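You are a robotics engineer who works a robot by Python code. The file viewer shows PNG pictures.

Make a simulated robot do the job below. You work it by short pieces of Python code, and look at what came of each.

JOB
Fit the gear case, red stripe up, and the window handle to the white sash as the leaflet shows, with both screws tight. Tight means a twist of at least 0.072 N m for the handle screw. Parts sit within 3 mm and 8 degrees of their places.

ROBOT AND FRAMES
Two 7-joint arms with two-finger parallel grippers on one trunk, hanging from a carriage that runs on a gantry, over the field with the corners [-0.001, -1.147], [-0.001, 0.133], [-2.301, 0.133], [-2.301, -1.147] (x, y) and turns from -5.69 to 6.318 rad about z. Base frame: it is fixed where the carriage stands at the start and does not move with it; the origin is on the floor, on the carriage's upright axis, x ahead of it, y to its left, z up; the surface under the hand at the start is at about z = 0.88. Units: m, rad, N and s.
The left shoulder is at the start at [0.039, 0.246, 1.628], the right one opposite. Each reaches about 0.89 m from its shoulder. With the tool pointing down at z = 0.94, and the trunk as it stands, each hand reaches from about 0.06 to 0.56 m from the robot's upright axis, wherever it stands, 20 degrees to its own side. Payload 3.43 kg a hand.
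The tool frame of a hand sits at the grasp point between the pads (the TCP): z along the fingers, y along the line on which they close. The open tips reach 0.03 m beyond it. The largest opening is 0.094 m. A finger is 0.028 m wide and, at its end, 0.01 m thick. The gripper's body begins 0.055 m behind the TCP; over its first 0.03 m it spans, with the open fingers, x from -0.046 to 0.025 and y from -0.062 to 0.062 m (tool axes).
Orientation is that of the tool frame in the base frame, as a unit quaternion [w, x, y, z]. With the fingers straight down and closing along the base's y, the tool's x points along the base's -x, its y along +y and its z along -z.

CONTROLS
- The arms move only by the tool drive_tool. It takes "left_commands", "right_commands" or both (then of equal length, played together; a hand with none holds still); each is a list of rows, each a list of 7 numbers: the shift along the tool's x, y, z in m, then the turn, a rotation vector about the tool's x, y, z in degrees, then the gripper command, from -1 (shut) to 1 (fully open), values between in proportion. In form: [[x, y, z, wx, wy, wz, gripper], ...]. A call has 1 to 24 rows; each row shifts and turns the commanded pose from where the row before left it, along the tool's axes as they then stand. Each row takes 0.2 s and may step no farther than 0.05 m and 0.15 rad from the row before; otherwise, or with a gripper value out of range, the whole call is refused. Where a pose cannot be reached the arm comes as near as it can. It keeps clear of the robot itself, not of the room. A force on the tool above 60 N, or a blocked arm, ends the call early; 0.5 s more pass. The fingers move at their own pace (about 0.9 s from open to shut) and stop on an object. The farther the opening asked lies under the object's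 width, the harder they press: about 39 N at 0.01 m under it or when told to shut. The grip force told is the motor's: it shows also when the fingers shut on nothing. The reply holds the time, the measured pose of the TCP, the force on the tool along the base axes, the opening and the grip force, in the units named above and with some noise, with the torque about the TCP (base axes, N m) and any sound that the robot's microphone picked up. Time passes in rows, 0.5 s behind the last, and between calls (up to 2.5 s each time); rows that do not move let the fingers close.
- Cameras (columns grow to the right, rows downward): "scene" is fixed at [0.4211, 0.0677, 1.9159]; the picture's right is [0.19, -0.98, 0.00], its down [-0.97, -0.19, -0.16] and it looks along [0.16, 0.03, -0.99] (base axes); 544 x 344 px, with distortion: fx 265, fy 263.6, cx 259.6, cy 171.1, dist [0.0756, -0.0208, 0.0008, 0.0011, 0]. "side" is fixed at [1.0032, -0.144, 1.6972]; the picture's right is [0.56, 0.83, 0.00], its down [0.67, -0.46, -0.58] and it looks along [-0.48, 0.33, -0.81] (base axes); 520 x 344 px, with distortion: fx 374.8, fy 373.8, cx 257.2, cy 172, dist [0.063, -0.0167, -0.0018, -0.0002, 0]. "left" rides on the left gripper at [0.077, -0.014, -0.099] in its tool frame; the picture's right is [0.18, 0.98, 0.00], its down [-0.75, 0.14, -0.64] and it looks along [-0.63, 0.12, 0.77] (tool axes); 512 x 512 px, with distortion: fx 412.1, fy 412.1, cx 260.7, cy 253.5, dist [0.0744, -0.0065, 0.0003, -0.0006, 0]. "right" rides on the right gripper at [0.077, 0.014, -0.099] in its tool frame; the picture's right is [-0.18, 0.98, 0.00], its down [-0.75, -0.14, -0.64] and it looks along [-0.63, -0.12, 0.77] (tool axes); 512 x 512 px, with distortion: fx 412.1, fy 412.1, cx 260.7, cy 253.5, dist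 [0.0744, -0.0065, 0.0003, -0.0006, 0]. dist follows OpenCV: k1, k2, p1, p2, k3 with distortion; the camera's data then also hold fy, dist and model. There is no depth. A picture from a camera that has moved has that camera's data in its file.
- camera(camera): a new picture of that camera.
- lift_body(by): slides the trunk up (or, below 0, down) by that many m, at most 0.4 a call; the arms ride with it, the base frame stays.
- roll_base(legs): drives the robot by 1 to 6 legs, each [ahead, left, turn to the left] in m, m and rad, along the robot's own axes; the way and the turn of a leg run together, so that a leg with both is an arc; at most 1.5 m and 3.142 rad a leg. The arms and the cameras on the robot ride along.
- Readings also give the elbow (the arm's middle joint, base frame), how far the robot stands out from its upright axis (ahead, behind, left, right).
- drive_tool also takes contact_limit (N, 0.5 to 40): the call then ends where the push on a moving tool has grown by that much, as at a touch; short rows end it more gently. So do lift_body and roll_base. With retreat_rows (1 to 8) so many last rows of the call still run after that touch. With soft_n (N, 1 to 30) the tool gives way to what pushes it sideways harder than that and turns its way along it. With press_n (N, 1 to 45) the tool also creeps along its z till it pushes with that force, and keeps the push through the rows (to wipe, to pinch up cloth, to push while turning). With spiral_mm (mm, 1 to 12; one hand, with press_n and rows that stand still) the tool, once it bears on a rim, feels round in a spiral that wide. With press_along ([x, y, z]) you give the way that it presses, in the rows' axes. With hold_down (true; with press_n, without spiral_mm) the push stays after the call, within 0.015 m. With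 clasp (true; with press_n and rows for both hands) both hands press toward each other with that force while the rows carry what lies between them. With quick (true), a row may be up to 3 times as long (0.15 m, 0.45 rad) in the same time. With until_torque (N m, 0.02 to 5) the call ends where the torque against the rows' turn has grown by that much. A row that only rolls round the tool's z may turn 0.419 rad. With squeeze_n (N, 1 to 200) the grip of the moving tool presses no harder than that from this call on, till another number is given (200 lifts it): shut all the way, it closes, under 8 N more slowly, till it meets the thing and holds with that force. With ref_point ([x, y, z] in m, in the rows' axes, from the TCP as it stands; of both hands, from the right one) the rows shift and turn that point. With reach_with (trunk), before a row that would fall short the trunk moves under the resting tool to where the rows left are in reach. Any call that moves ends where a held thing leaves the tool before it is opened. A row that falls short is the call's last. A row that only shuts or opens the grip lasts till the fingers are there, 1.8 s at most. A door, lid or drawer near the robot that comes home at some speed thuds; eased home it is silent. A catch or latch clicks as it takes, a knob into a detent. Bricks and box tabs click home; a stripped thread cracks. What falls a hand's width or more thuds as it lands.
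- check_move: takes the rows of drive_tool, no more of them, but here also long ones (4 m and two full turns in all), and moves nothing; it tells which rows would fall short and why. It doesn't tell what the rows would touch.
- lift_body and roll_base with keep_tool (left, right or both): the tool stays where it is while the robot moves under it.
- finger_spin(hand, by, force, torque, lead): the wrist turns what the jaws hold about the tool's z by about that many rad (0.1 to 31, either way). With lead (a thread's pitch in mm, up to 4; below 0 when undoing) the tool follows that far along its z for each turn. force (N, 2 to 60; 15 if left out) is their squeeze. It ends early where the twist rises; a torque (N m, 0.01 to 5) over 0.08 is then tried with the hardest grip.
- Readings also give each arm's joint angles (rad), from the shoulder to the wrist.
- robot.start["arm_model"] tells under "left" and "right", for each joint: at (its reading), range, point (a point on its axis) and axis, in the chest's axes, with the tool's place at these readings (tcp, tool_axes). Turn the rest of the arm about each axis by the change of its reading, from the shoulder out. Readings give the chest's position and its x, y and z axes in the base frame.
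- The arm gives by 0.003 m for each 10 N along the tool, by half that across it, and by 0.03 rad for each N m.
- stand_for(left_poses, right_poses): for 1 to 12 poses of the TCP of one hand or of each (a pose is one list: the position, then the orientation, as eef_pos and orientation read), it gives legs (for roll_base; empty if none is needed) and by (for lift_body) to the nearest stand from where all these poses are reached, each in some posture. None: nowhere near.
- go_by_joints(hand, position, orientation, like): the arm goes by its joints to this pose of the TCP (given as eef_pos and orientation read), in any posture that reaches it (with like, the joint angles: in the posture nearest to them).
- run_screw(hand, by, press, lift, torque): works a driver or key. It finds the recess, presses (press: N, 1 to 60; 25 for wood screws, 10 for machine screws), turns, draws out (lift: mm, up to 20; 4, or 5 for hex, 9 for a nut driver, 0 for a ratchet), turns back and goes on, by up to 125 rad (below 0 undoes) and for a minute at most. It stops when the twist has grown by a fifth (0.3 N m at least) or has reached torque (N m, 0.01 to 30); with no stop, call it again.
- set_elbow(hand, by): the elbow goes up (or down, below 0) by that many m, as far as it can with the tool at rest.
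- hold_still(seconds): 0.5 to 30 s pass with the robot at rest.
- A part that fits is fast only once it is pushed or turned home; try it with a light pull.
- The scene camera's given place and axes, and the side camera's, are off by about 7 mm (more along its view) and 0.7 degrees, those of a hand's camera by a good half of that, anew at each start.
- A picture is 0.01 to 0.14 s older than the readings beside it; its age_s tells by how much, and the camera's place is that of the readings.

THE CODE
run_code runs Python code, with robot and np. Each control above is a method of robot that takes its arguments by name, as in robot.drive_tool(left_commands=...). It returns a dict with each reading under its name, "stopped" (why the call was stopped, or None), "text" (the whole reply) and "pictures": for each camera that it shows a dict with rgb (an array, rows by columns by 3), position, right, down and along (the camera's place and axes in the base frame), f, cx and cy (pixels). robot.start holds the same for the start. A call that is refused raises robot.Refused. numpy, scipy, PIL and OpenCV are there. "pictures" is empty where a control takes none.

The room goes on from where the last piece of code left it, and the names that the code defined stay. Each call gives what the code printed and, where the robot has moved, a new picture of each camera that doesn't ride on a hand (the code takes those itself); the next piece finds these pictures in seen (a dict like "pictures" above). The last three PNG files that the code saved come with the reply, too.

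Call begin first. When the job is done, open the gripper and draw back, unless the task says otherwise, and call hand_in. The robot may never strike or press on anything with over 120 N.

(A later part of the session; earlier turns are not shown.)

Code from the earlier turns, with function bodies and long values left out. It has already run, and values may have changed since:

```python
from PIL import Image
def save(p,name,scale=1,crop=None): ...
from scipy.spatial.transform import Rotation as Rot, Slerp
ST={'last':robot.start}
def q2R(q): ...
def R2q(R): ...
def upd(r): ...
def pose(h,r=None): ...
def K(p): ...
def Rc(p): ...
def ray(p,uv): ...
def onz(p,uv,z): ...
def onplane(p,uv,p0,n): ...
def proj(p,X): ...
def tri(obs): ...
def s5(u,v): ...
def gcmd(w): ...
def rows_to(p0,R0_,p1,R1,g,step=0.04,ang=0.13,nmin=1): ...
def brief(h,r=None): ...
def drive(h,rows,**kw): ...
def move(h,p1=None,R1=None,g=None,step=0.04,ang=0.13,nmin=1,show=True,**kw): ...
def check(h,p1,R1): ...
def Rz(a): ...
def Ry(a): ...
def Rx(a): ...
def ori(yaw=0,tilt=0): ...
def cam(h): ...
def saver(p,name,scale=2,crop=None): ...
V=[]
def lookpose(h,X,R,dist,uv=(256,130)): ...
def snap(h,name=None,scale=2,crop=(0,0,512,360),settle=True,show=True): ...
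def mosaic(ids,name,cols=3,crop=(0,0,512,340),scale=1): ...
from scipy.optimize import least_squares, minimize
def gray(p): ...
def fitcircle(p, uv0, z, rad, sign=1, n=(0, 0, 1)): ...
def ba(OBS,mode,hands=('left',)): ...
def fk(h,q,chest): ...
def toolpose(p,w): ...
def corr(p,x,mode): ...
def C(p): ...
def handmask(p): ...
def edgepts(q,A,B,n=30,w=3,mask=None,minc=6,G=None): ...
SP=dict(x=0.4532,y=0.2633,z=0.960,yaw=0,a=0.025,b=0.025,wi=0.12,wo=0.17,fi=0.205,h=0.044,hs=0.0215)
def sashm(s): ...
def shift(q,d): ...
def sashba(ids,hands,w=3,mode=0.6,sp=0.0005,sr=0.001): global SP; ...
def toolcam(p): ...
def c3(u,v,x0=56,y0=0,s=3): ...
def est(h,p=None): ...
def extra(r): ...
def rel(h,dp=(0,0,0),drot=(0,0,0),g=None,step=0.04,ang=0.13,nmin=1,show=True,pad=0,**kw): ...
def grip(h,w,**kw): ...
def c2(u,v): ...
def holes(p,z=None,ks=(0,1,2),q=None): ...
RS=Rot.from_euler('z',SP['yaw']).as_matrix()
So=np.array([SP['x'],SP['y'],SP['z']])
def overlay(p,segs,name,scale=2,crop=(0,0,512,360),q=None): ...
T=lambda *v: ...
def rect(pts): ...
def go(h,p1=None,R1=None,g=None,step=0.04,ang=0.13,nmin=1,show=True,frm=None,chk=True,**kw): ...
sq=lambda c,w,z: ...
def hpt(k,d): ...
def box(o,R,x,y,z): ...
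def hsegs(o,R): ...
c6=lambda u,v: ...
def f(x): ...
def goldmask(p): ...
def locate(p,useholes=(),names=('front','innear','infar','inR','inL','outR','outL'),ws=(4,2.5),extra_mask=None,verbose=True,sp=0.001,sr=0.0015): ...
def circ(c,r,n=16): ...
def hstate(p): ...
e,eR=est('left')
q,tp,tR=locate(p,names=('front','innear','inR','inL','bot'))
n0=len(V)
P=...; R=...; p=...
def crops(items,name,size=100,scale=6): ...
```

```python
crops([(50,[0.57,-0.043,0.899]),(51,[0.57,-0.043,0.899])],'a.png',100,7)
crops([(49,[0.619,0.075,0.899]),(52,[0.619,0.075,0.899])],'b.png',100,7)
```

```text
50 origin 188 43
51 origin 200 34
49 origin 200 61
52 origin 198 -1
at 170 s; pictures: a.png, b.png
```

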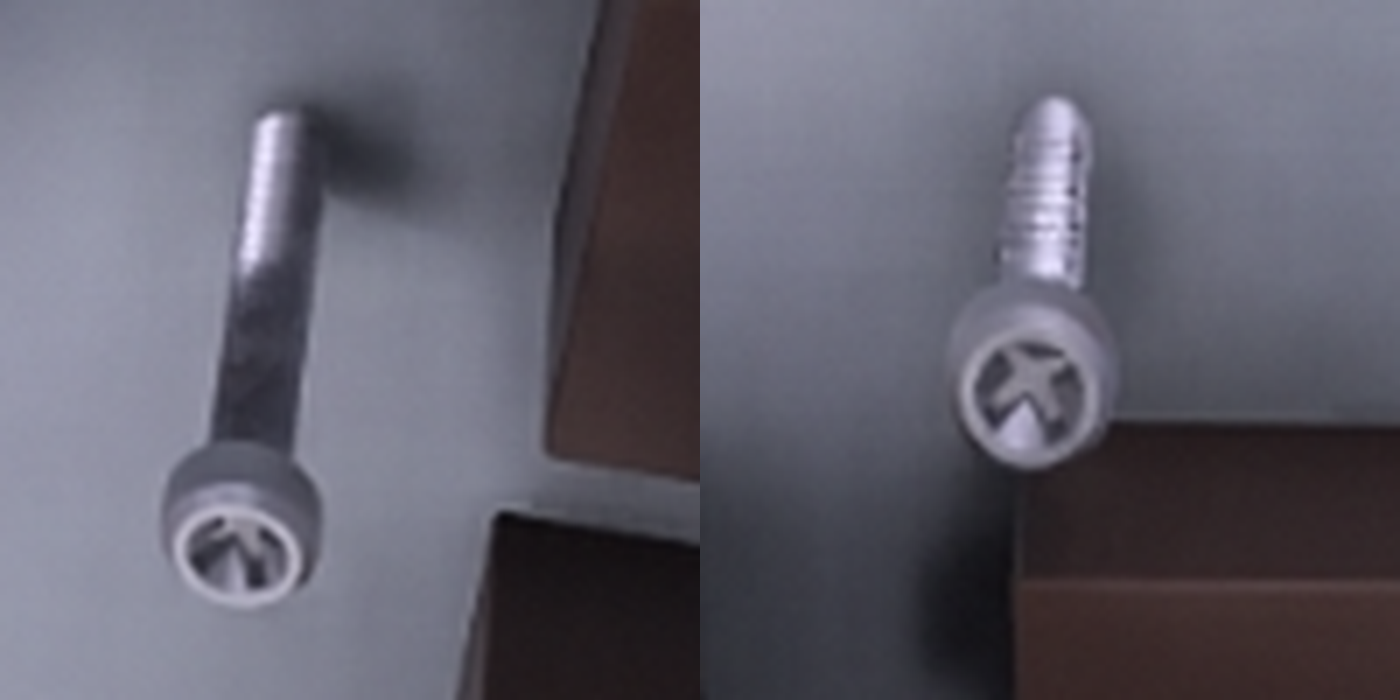

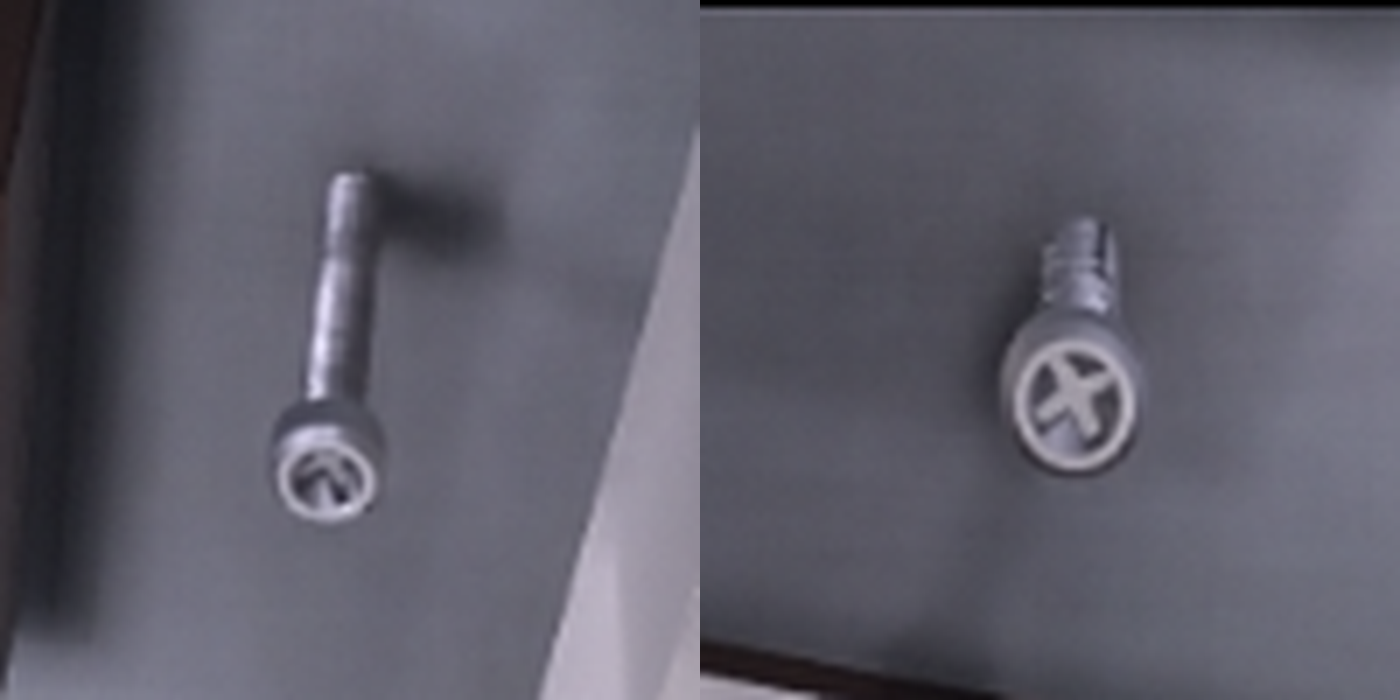

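```python
S1,e=tri([(C(50),c3(238,556,188,43,7)),(C(51),c3(1029-700,397,200,34,7))]); print(S1,e)
S2,e=tri([(C(49),c3(327,480,200,61,7)),(C(52),c3(1074-700,404,198,-1,7))]); print(S2,e)
print('tip1',tri([(C(50),c3(285,128,188,43,7)),(C(51),c3(1057-700,120,200,34,7))]))
print('tip2',tri([(C(49),c3(355,185,200,61,7)),(C(52),c3(1088-700,235,198,-1,7))]))
d=np.linalg.norm(S1-C(50)['position'])
for a,b in (((162,510),(323,525)),((213,420),(299,430)),((172,548),(304,563))):
    A=onz(C(50),c3(*a,188,43,7),S1[2]-0.003); B=onz(C(50),c3(*b,188,43,7),S1[2]-0.003); print('w',np.linalg.norm(A-B))
# head underside on the near side
n=np.array([1.,0,0]); print('under',onplane(C(50),c3(250,440,188,43,7),S1-[0.00475,0,0],n),onplane(C(50),c3(245,487,188,43,7),S1-[0.00475,0,0],n))
m=lambda u,v,k:np.array([(u-768*(k%2))/1.5,(v-510*(k//2))/1.5])
print('small block',tri([(C(50),m(1188,61,1)),(C(51),m(472,685,2))]),tri([(C(50),m(1167,162,1)),(C(51),m(369,686,2))]))
print('big block',tri([(C(50),m(1149,266,1)),(C(51),m(275,716,2))]),onz(C(49),m(299,133,0),0.9195),onz(C(49),m(292,287,0),0.9195))
```

```text
[ 0.5708 -0.0483  0.9159] [0.0002960705814429402, 0.0002960705814429495]
[0.6181 0.0737 0.9152] [1.799817628803482e-05, 1.7998176287953798e-05]
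tip1 (array([ 0.5704, -0.0489,  0.8793]), [0.00018133118238414898, 0.00018133118238419498])
tip2 (array([0.6176, 0.0732, 0.8785]), [0.0005137325005540478, 0.0005137325005540969])
w 0.00913656677889509
w 0.004710524569260981
w 0.007603109379997788
under [ 0.5661 -0.0487  0.9118] [ 0.5661 -0.0486  0.9155]
small block (array([ 0.543 , -0.0312,  0.9013]), [0.00029311396994210863, 0.0002931139699421014]) (array([ 0.5719, -0.0309,  0.9023]), [0.00018552512708603584, 0.0001855251270860066])
big block (array([ 0.5957, -0.0313,  0.9199]), [0.00021286269206287066, 0.00021286269206289118]) [0.5967 0.0483 0.9195] [0.6677 0.0493 0.9195]
at 170 s; pictures: none, as the robot has not moved
```

```python
R90=ori(90,0)
Ps=np.array([0.6180,0.0735-0.0068,0.9387])
go('left',[Ps[0],Ps[1],1.005],R90,g=gcmd(0.028),step=0.015)
go('left',[Ps[0],Ps[1],0.958],R90,step=0.008,contact_limit=3)
p=snap('left','a.png')
crops([(len(V)-1,S2)],'b.png',80,10)
```

```text
left p [0.6187 0.0658 1.0043] z [-0.0014  0.0014 -1.    ] y [-1.     -0.0028  0.0014] F [-0.1, -1.1, 0.0] M [0.0, -0.01, 0.0] gap 0.0275 0.0 stop None
   err mm [-0.1811 -0.3085 -0.95  ] deg [0.1114 0.0476 0.165 ]
left p [0.6174 0.0677 0.9581] z [ 0.0071  0.0014 -1.    ] y [-1.      0.0057 -0.0071] F [-0.1, 0.7, -0.6] M [0.0, 0.01, 0.01] gap 0.0275 0.0 stop None
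   err mm [-1.0147  0.3285 -0.6522] deg [ 0.1351 -0.377  -0.3481]
view 53
53 origin 206 140
at 174 s; pictures: scene, side, a.png, b.png
```

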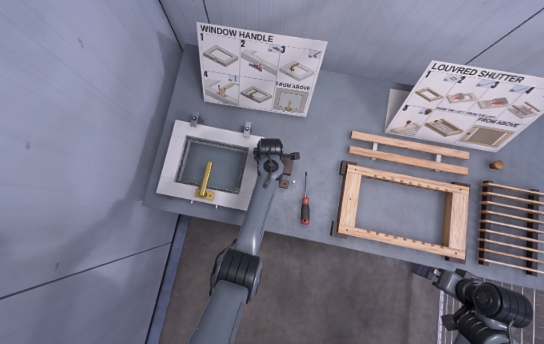

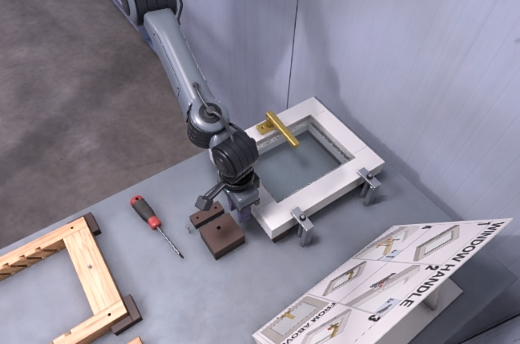

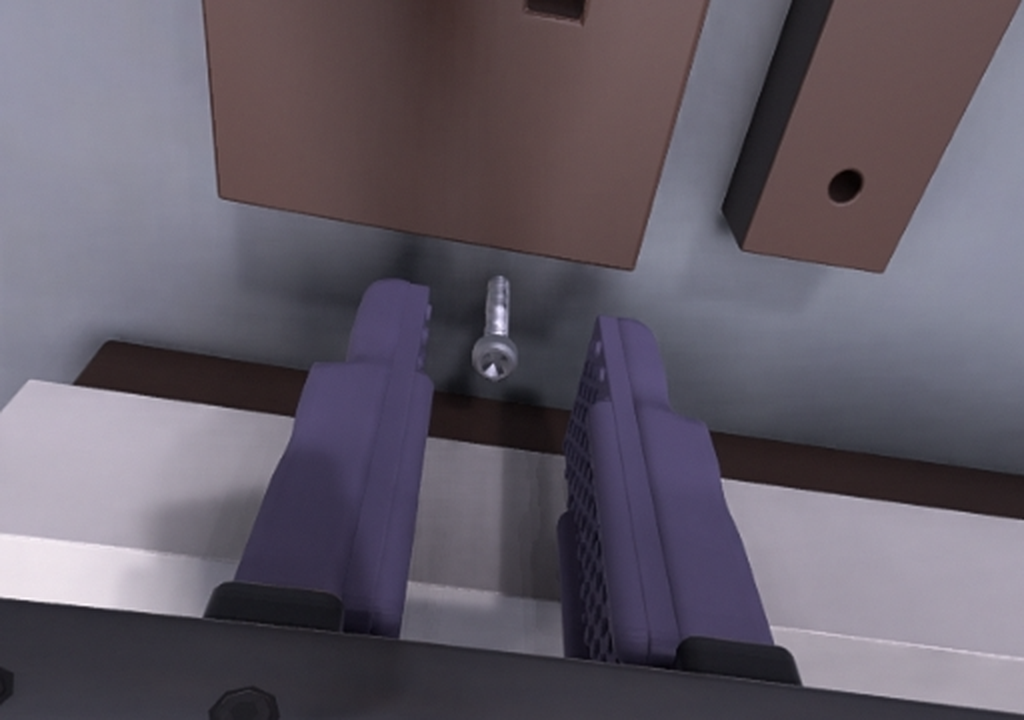

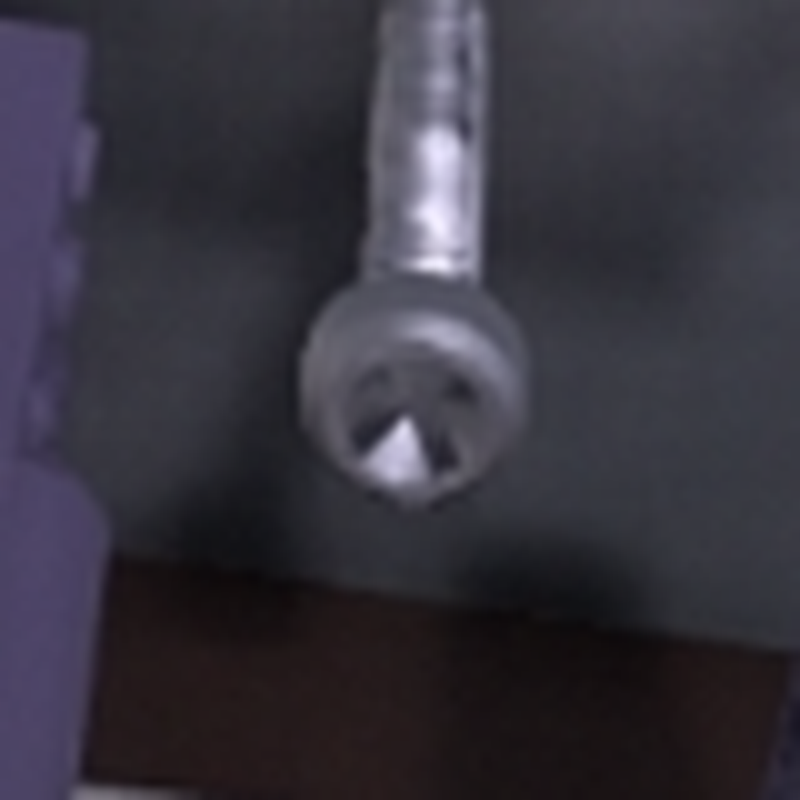

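```python
def intool(p,uv,z):
    tp,tR=toolpose(p,0.6); X=onz(C(p),uv,z); return tR.T@(X-tp),X,tp,tR
t,X,tp,tR=intool(V[53],c3(412,420,206,140,10),0.9155); print(t*1e3,X)
d=X-(tp+tR@np.array([-0.0068,0,0.023])); print(d*1e3)
rel('left',[d[0],d[1],0],show=False)
rel('left',[0,0,d[2]],step=0.004,contact_limit=3)
p=snap('left','a.png'); crops([(len(V)-1,S2)],'b.png',80,10)
```

```text
[-7.1028 -0.3083 42.1491] [0.6178 0.0738 0.9155]
[  0.438    0.3417 -19.1459]
left p [0.62   0.067  0.9396] z [ 0.0071  0.0014 -1.    ] y [-1.      0.0057 -0.0071] F [-0.1, -0.5, -1.1] M [0.02, 0.04, 0.04] gap 0.0275 0.1 stop None
view 54
54 origin 209 166
at 177 s; pictures: scene, side, a.png, b.png
```

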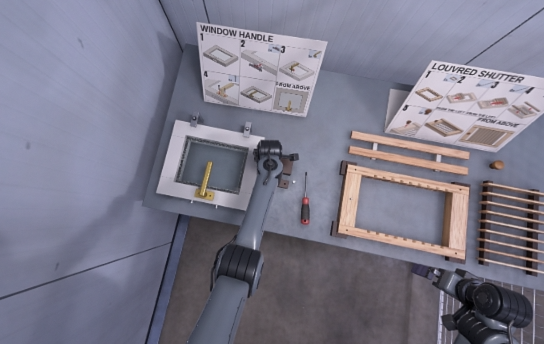

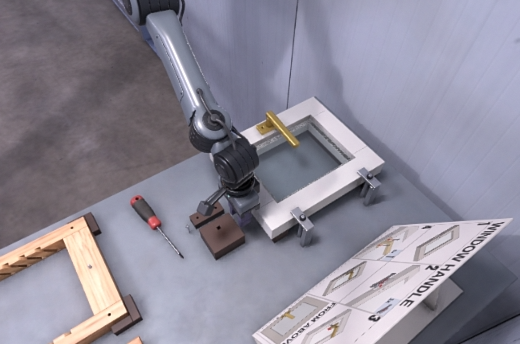

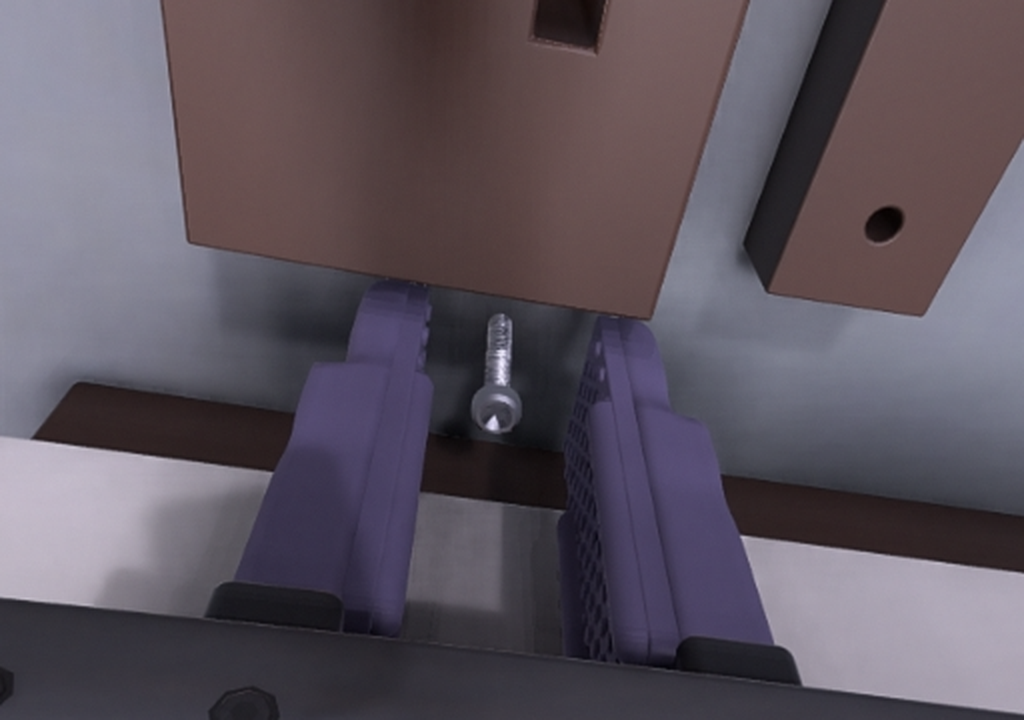

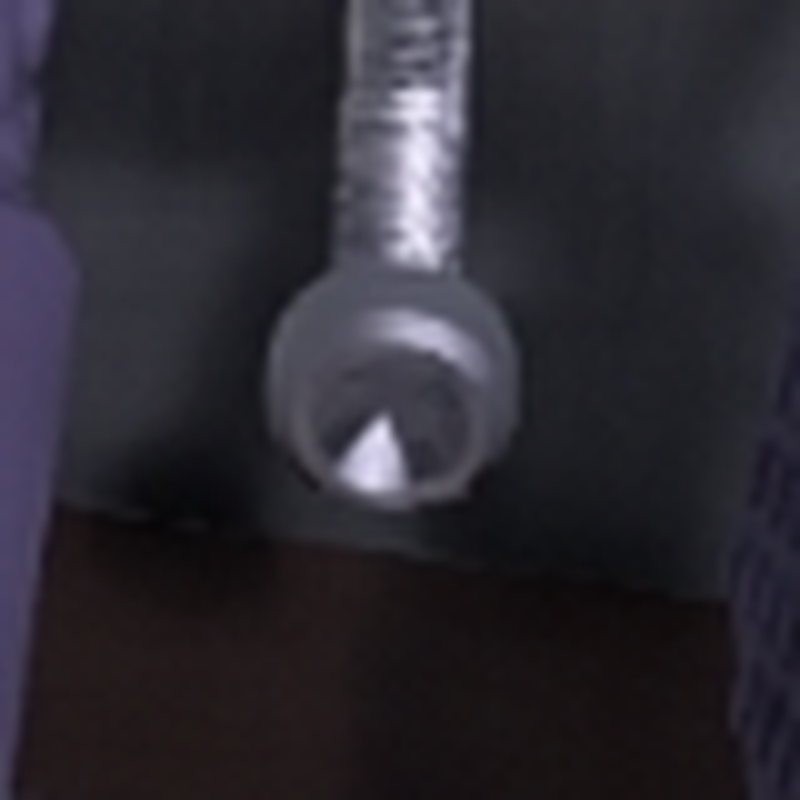

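```python
t,X,tp,tR=intool(V[54],c3(388,420,209,166,10),0.9155); print(t*1e3)
if abs(t[1])>0.0003: rel('left',tR[:,1]*t[1])
grip('left',0,squeeze_n=5)
grip('left',0,squeeze_n=20)
p=snap('left'); save(p,'a.png',6,(190,120,310,240))
rel('left',[0,0,0.02],step=0.004,show=False)
rel('left',[0,0,0.06],step=0.015)
p=snap('left'); save(p,'b.png',6,(190,120,310,240))
```

```text
[-7.156   0.2674 23.9953]
left p [0.6196 0.067  0.9393] z [ 0.0071  0.0014 -1.    ] y [-1.      0.0057 -0.0071] F [0.9, -1.1, -1.0] M [0.04, 0.0, 0.02] gap 0.008 24.1 stop None
left p [0.6196 0.067  0.9393] z [ 0.0071  0.0014 -1.    ] y [-1.      0.0057 -0.0071] F [0.5, 0.7, 0.1] M [0.02, 0.03, 0.0] gap 0.008 24.0 stop None
view 55
left p [0.6176 0.0661 1.0197] z [ 0.0071  0.0014 -1.    ] y [-1.      0.0057 -0.0071] F [-1.3, -0.7, -0.8] M [0.01, -0.03, 0.0] gap 0.008 23.5 stop None
view 56
at 183 s; pictures: scene, side, a.png, b.png
```

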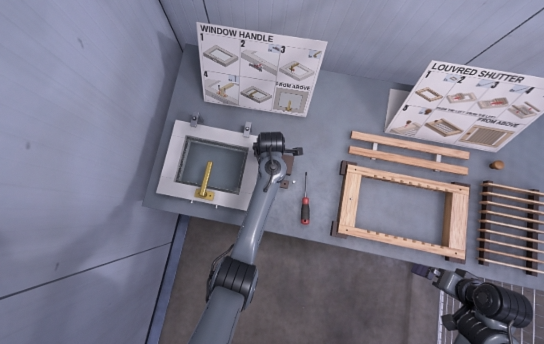

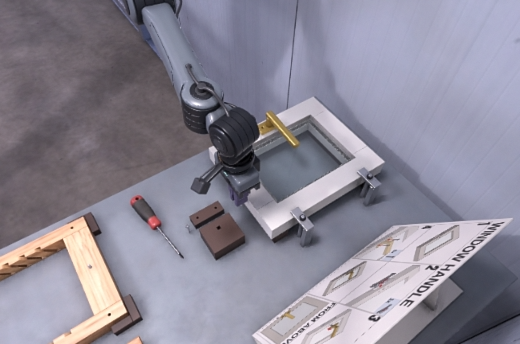

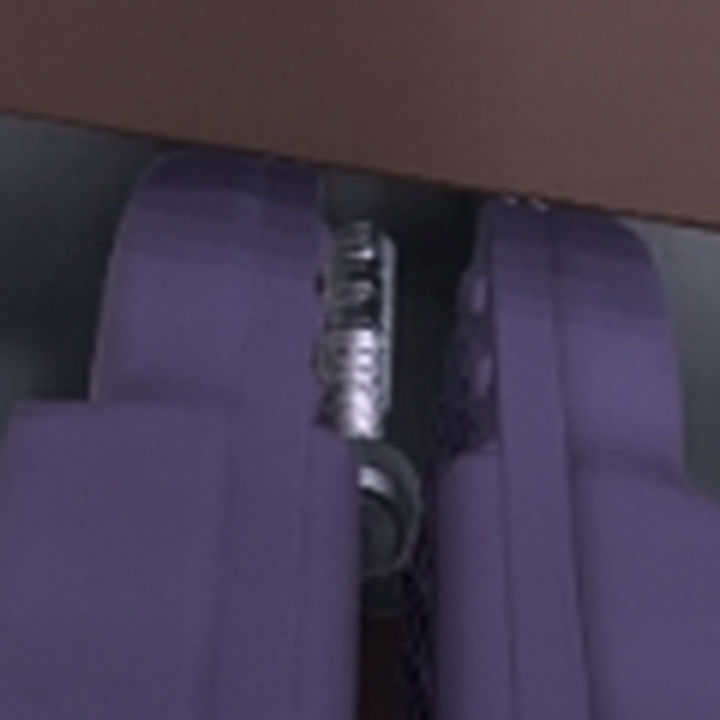

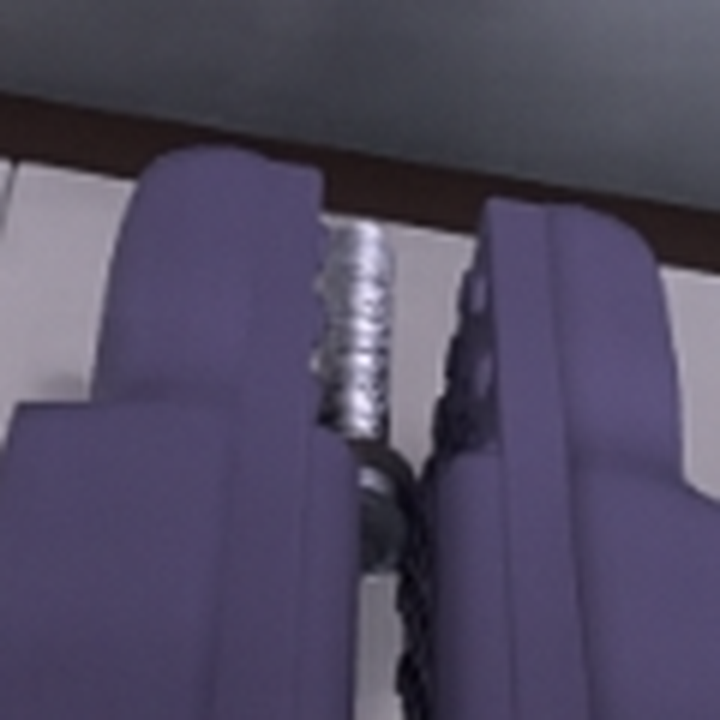

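```python
q=toolcam(V[56]); print(onplane(q,c3(360,221,190,120,6),[0,0,0.0595],[0,0,1])*1e3)
go('left',[0.60,0.08,1.085],R90,step=0.03)
go('left',[0.453,0.20,1.085],R90,step=0.03)
go('left',[0.478,0.222,1.045],R90,step=0.015)
p=snap('left'); qa,tp,tR=locate(p); save(p,'a.png',3,(0,0,512,330)); print(ST['last']['left_joint angles'])
```

```text
[-4.9754  0.2453 59.5   ]
left p [0.6003 0.081  1.0861] z [ 0.0014 -0.0014 -1.    ] y [-1.     -0.0028 -0.0014] F [-0.5, -0.2, -0.2] M [-0.01, 0.02, 0.0] gap 0.008 23.7 stop None
   err mm [0.6186 1.6584 0.1801] deg [-0.0945 -0.0187  0.1228]
left p [0.452  0.1982 1.0865] z [ 0.     -0.0028 -1.    ] y [-1.     -0.0028  0.    ] F [-0.9, -0.5, 0.6] M [0.05, 0.02, 0.01] gap 0.008 24.3 stop None
   err mm [-1.1541 -1.7418  0.8618] deg [-0.1325 -0.0303  0.0846]
left p [0.4795 0.2217 1.0434] z [-0.0014 -0.0014 -1.    ] y [-1.     -0.0028  0.0014] F [-1.1, -0.3, 0.7] M [0.0, 0.01, -0.02] gap 0.008 23.8 stop None
   err mm [ 1.1661  0.1669 -2.0704] deg [-0.1378  0.1568  0.1087]
view 57
locate d [-1.2007 -0.002  -2.9592 -0.0216 -0.1351 -0.4396] sd [0.1731 1.     0.4317] {'front': 12, 'innear': 9} rms 0.77
[-0.052, -0.009, 0.548, 1.674, 0.346, -1.628, 1.031]
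at 187 s; pictures: scene, side, a.png
```

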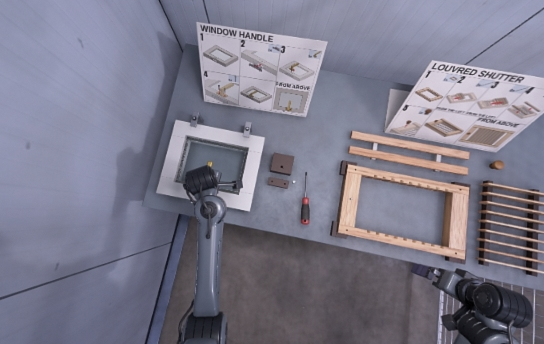

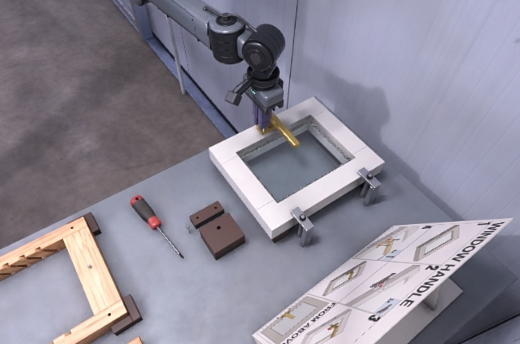

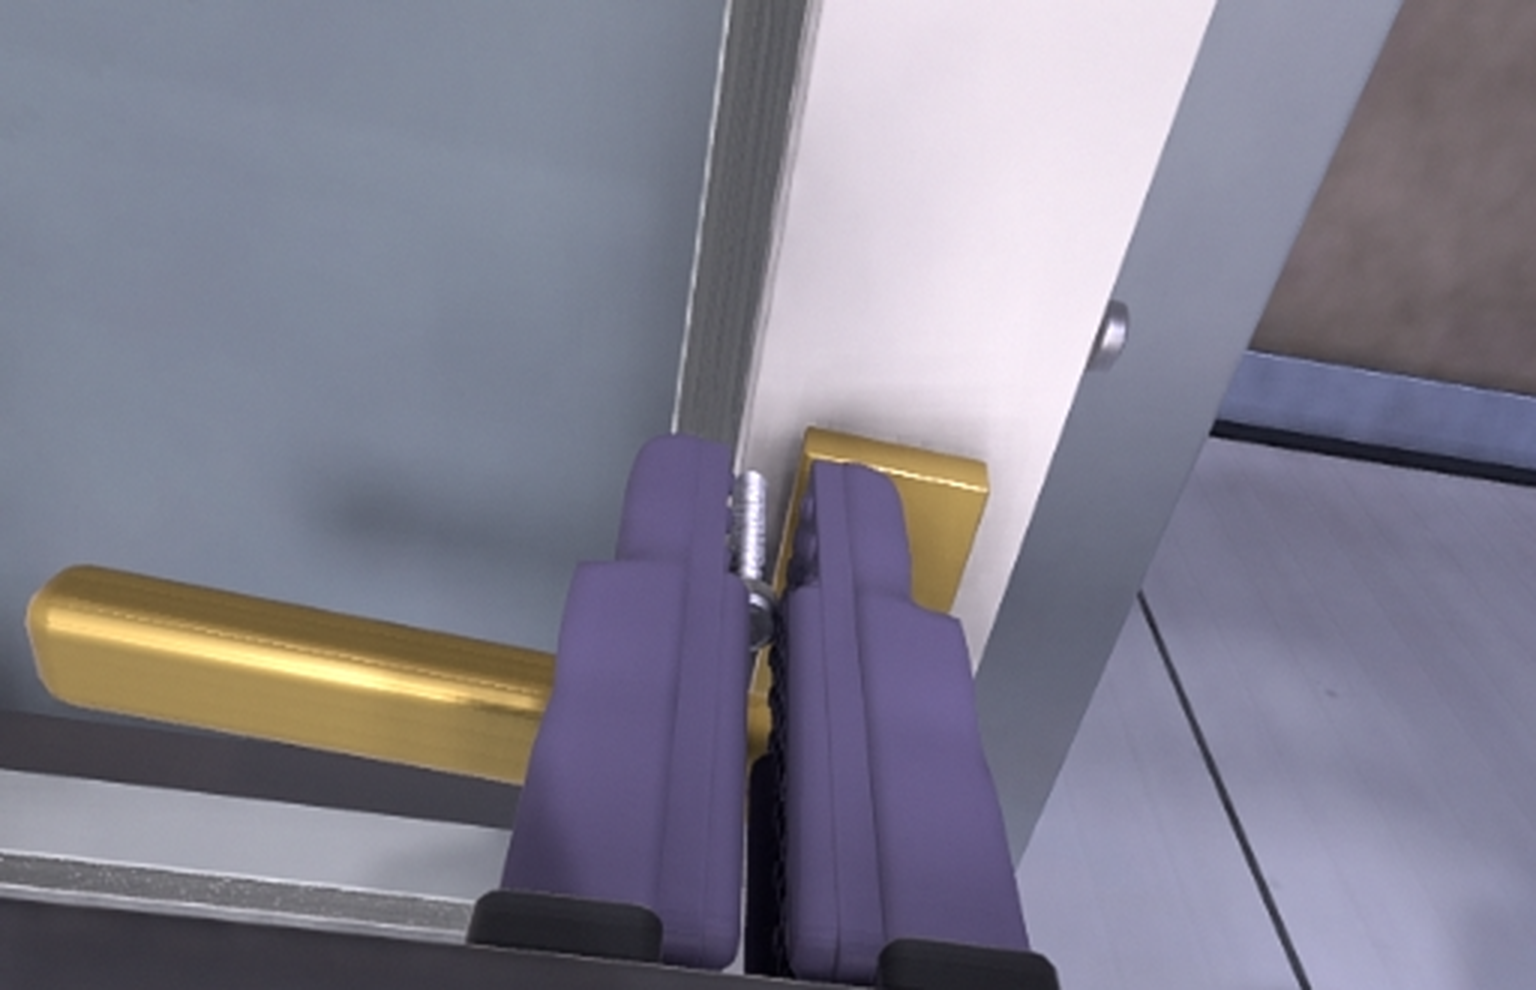

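```python
go('left',[0.46,0.222,1.09],R90,step=0.02)
go('left',[0.456,0.272,1.09],R90,step=0.02)
p=snap('left'); qb,tp,tR=locate(p); save(p,'a.png',3,(0,0,512,330)); u=proj(qb,T(0,0,0.01)); print(u); save(p,'b.png',8,(190,10,330,150))
```

```text
left p [0.4597 0.2214 1.0932] z [ 0. -0. -1.] y [-1.     -0.0028  0.    ] F [-0.7, 0.2, -0.1] M [0.03, 0.01, 0.02] gap 0.008 24.4 stop None
   err mm [-1.1097 -0.6572  2.0126] deg [-0.0845  0.0238  0.1904]
left p [0.457  0.2709 1.0895] z [-0.0014  0.0042 -1.    ] y [-1.      0.0085  0.0014] F [-0.8, -0.2, 0.4] M [-0.01, 0.03, 0.03] gap 0.008 23.8 stop None
   err mm [ 0.5041 -0.1743 -0.7915] deg [ 0.2504  0.2047 -0.4475]
view 58
locate d [ 0.9612  1.0617 -0.3626 -0.6493 -0.11    0.3129] sd [0.2145 0.4613 0.5049] {'front': 9, 'innear': 6, 'inL': 25, 'outL': 17} rms 0.29
[263.5145  74.5883]
at 190 s; pictures: scene, side, a.png, b.png
```

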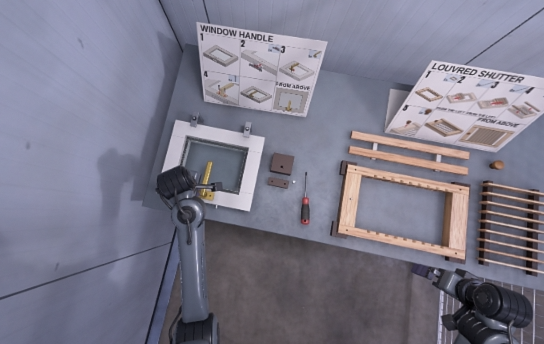

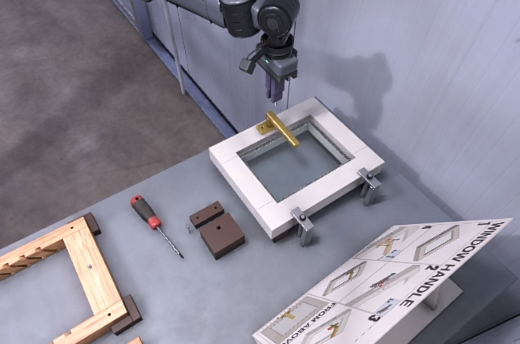

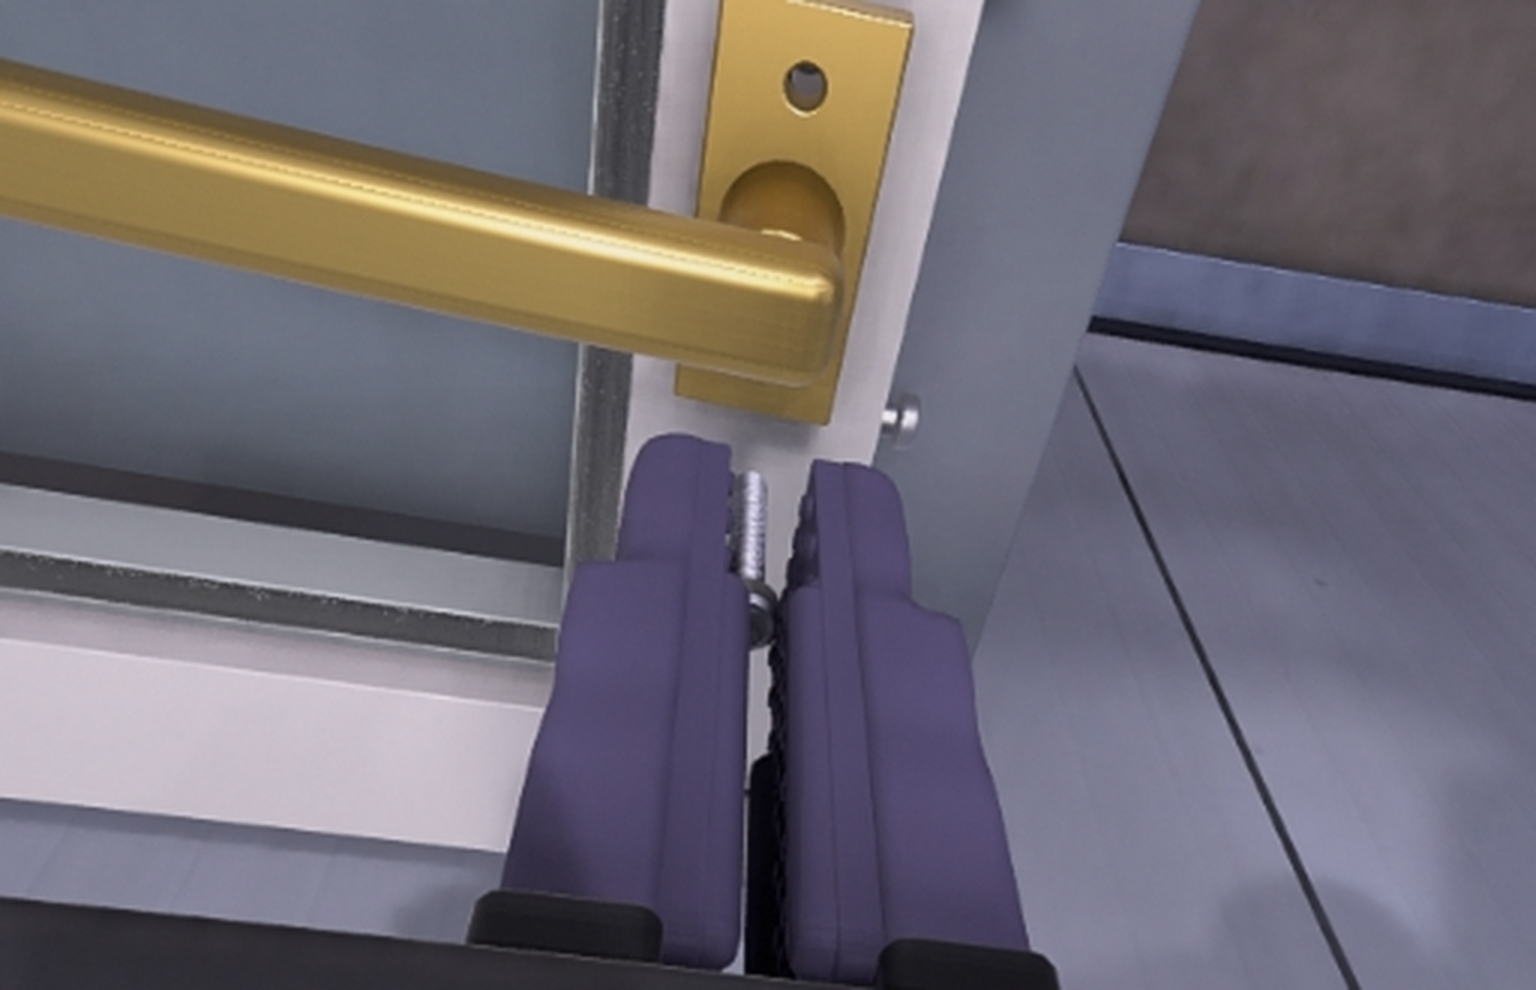

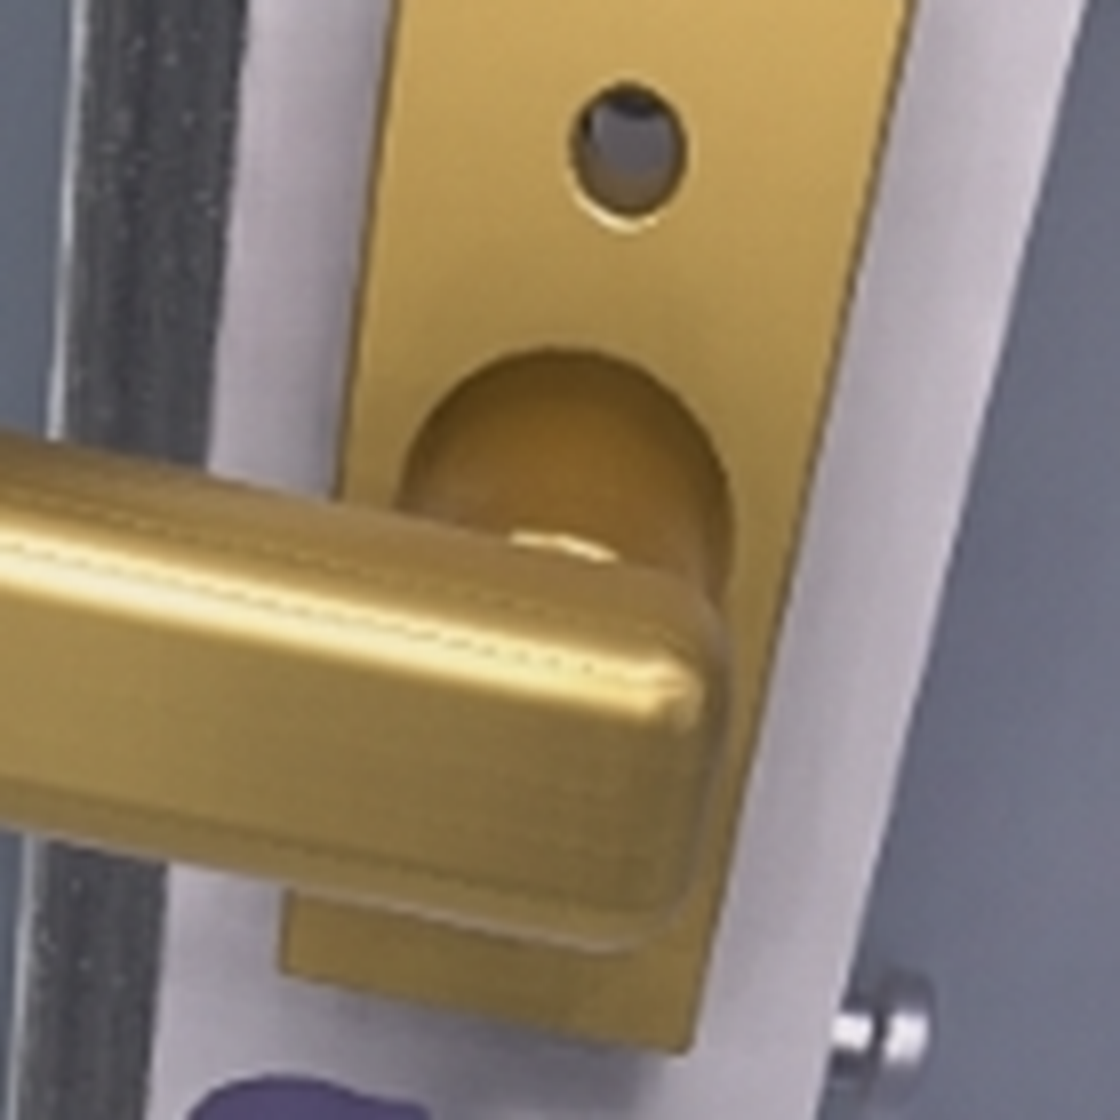

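```python
q48,_,_=locate(V[48],names=('front','innear','inR','inL','bot'))
Hd2=np.array([0.0146,0.03275,0.0096])
c48=lambda u,v:c3(u,v,140,30,6); c58=lambda u,v:c3(u,v,190,10,8); c0=lambda u,v:c3(u,v,0,0,3)
O=[(q48,(-1,-1,0),c48(148,213)),(q48,(-1,1,0),c48(1137,408)),(q48,(-1,-1,-1),c48(170,91)),(q48,(-1,1,-1),c48(1148,285)),(q48,(1,-1,0),c48(177,491)),(q48,(1,1,0),c48(1027,640)),(q48,'hm',c48(325,399)),(q48,'hp',c48(927,508)),
(qb,'hm',c58(628,155)),(qb,(1,1,0),c58(278,972)),(qb,(-1,1,0),c58(692,1054)),(qb,(-1,-1,0),c0(914,26))]
def f(x):
    R=RS@Rot.from_rotvec(x[3:6]).as_matrix()
    return np.concatenate([proj(q,T(*x[:3])+R@hpt(k,Hd2))-uv for q,k,uv in O])
r=least_squares(f,[0.002,0,0.01,0,0.06,0],x_scale=1e-3); print(r.x[:3]*1e3,np.degrees(r.x[3:]),np.sqrt((r.fun**2).mean()))
Ho3=T(*r.x[:3]); HR3=RS@Rot.from_rotvec(r.x[3:6]).as_matrix()
hm=Ho3+HR3@hpt('hm',Hd2); hp=Ho3+HR3@hpt('hp',Hd2); print(RS.T@(hm-So)*1e3,RS.T@(hp-So)*1e3)
overlay(V[57],hsegs(Ho3,HR3),'a.png',3,(0,60,400,330)); overlay(V[58],hsegs(Ho3,HR3),'b.png',3,(0,0,400,200),q=qb)
```

```text
locate d [1.1229 0.9    0.2702 0.9241 0.1727 0.3795] sd [0.1219 0.2995 0.1785] {'front': 17, 'innear': 24, 'inR': 9, 'inL': 15} rms 0.43
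[ 1.4831  0.177  11.5919] [-0.188   4.0873 -0.4529] 0.5953315111865726
[  1.3158 -21.3222  11.6684] [ 1.6504 21.6762 11.5153]
at 190 s; pictures: a.png, b.png
```

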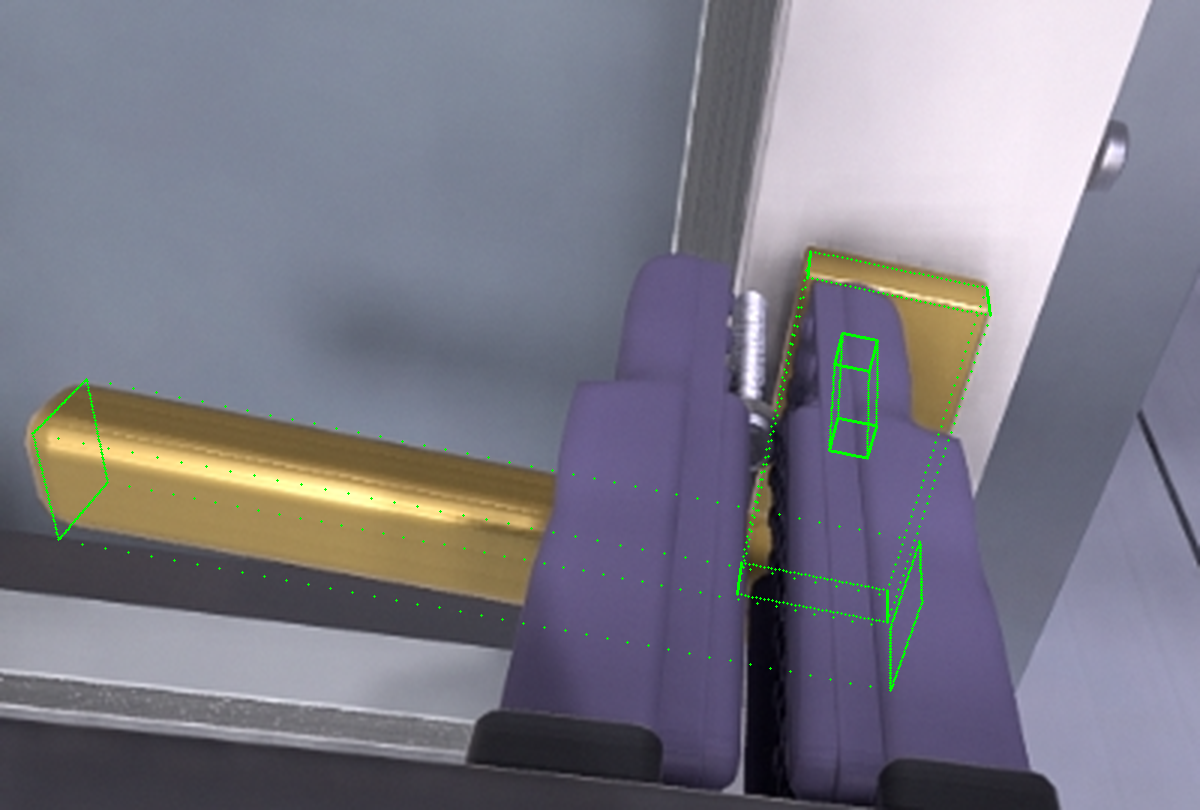

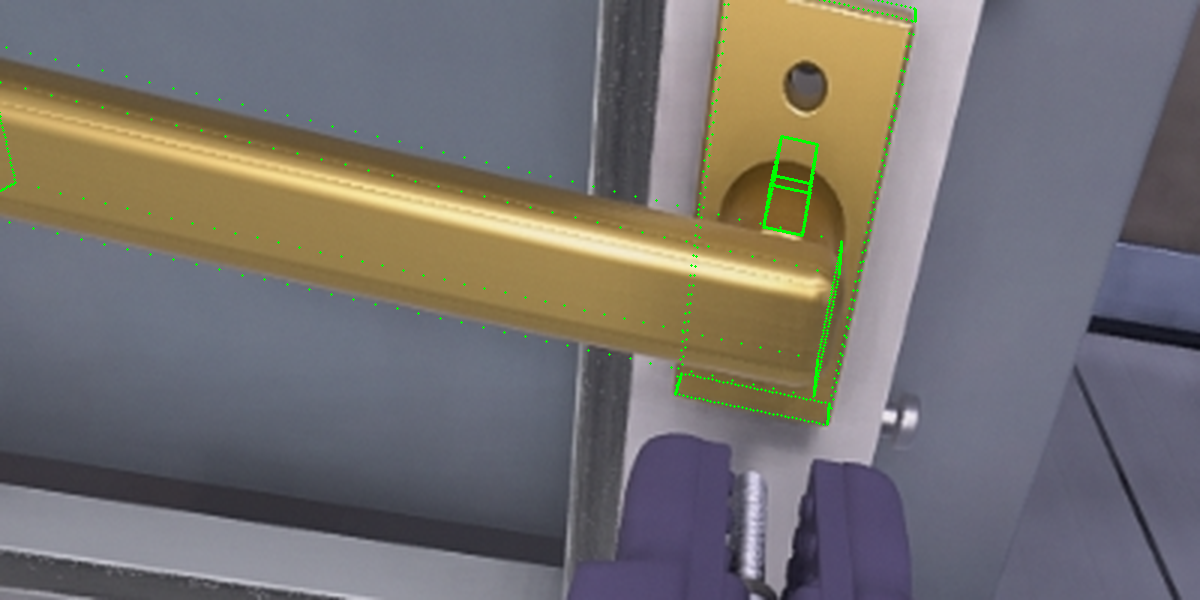

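```python
stip=np.array([-0.0069,0.0001,0.0595]); sax=toolpose(V[55],0.6)[1].T@np.array([0,0,-1.]); print(sax)
def align(R,a_tool,a_world):
    v=R@a_tool; ax=np.cross(v,a_world); return Rot.from_rotvec(ax/np.linalg.norm(ax)*np.arcsin(np.linalg.norm(ax))).as_matrix()@R
up=Ry(2.5)@np.array([0,0,1.]); Rs=align(ori(90,0),sax,-up)
go('left',hm+up*0.055-Rs@stip+[0,-0.003,0],Rs,step=0.015)
go('left',hm+up*0.005-Rs@stip,Rs,step=0.006,contact_limit=3)
p=snap('left'); overlay(p,hsegs(Ho3,HR3)+circ(hm,0.003),'a.png',6,(170,90,350,250)); save(p,'b.png',6,(170,90,350,250))
tp,tR=toolpose(p,0.6); print((tp+tR@stip-hm)*1e3)
```

```text
[0.0008 0.0066 1.    ]
left p [0.4596 0.2317 1.0853] z [-0.0396  0.0028 -0.9992] y [-0.9992 -0.0029  0.0396] F [0.0, -0.2, 0.1] M [-0.03, 0.0, 0.0] gap 0.008 24.4 stop None
   err mm [0.3269 0.4457 0.1271] deg [0.1476 0.1197 0.1759]
left p [0.4573 0.2352 1.0341] z [-0.0382  0.0014 -0.9993] y [-0.9993 -0.      0.0382] F [0.1, -0.2, -0.3] M [-0.01, 0.0, -0.02] gap 0.008 23.9 stop None
   err mm [-0.1146  0.4076 -1.6982] deg [0.0031 0.0604 0.0736]
view 59
[0.315  0.4226 3.4553]
at 194 s; pictures: scene, side, a.png, b.png
```

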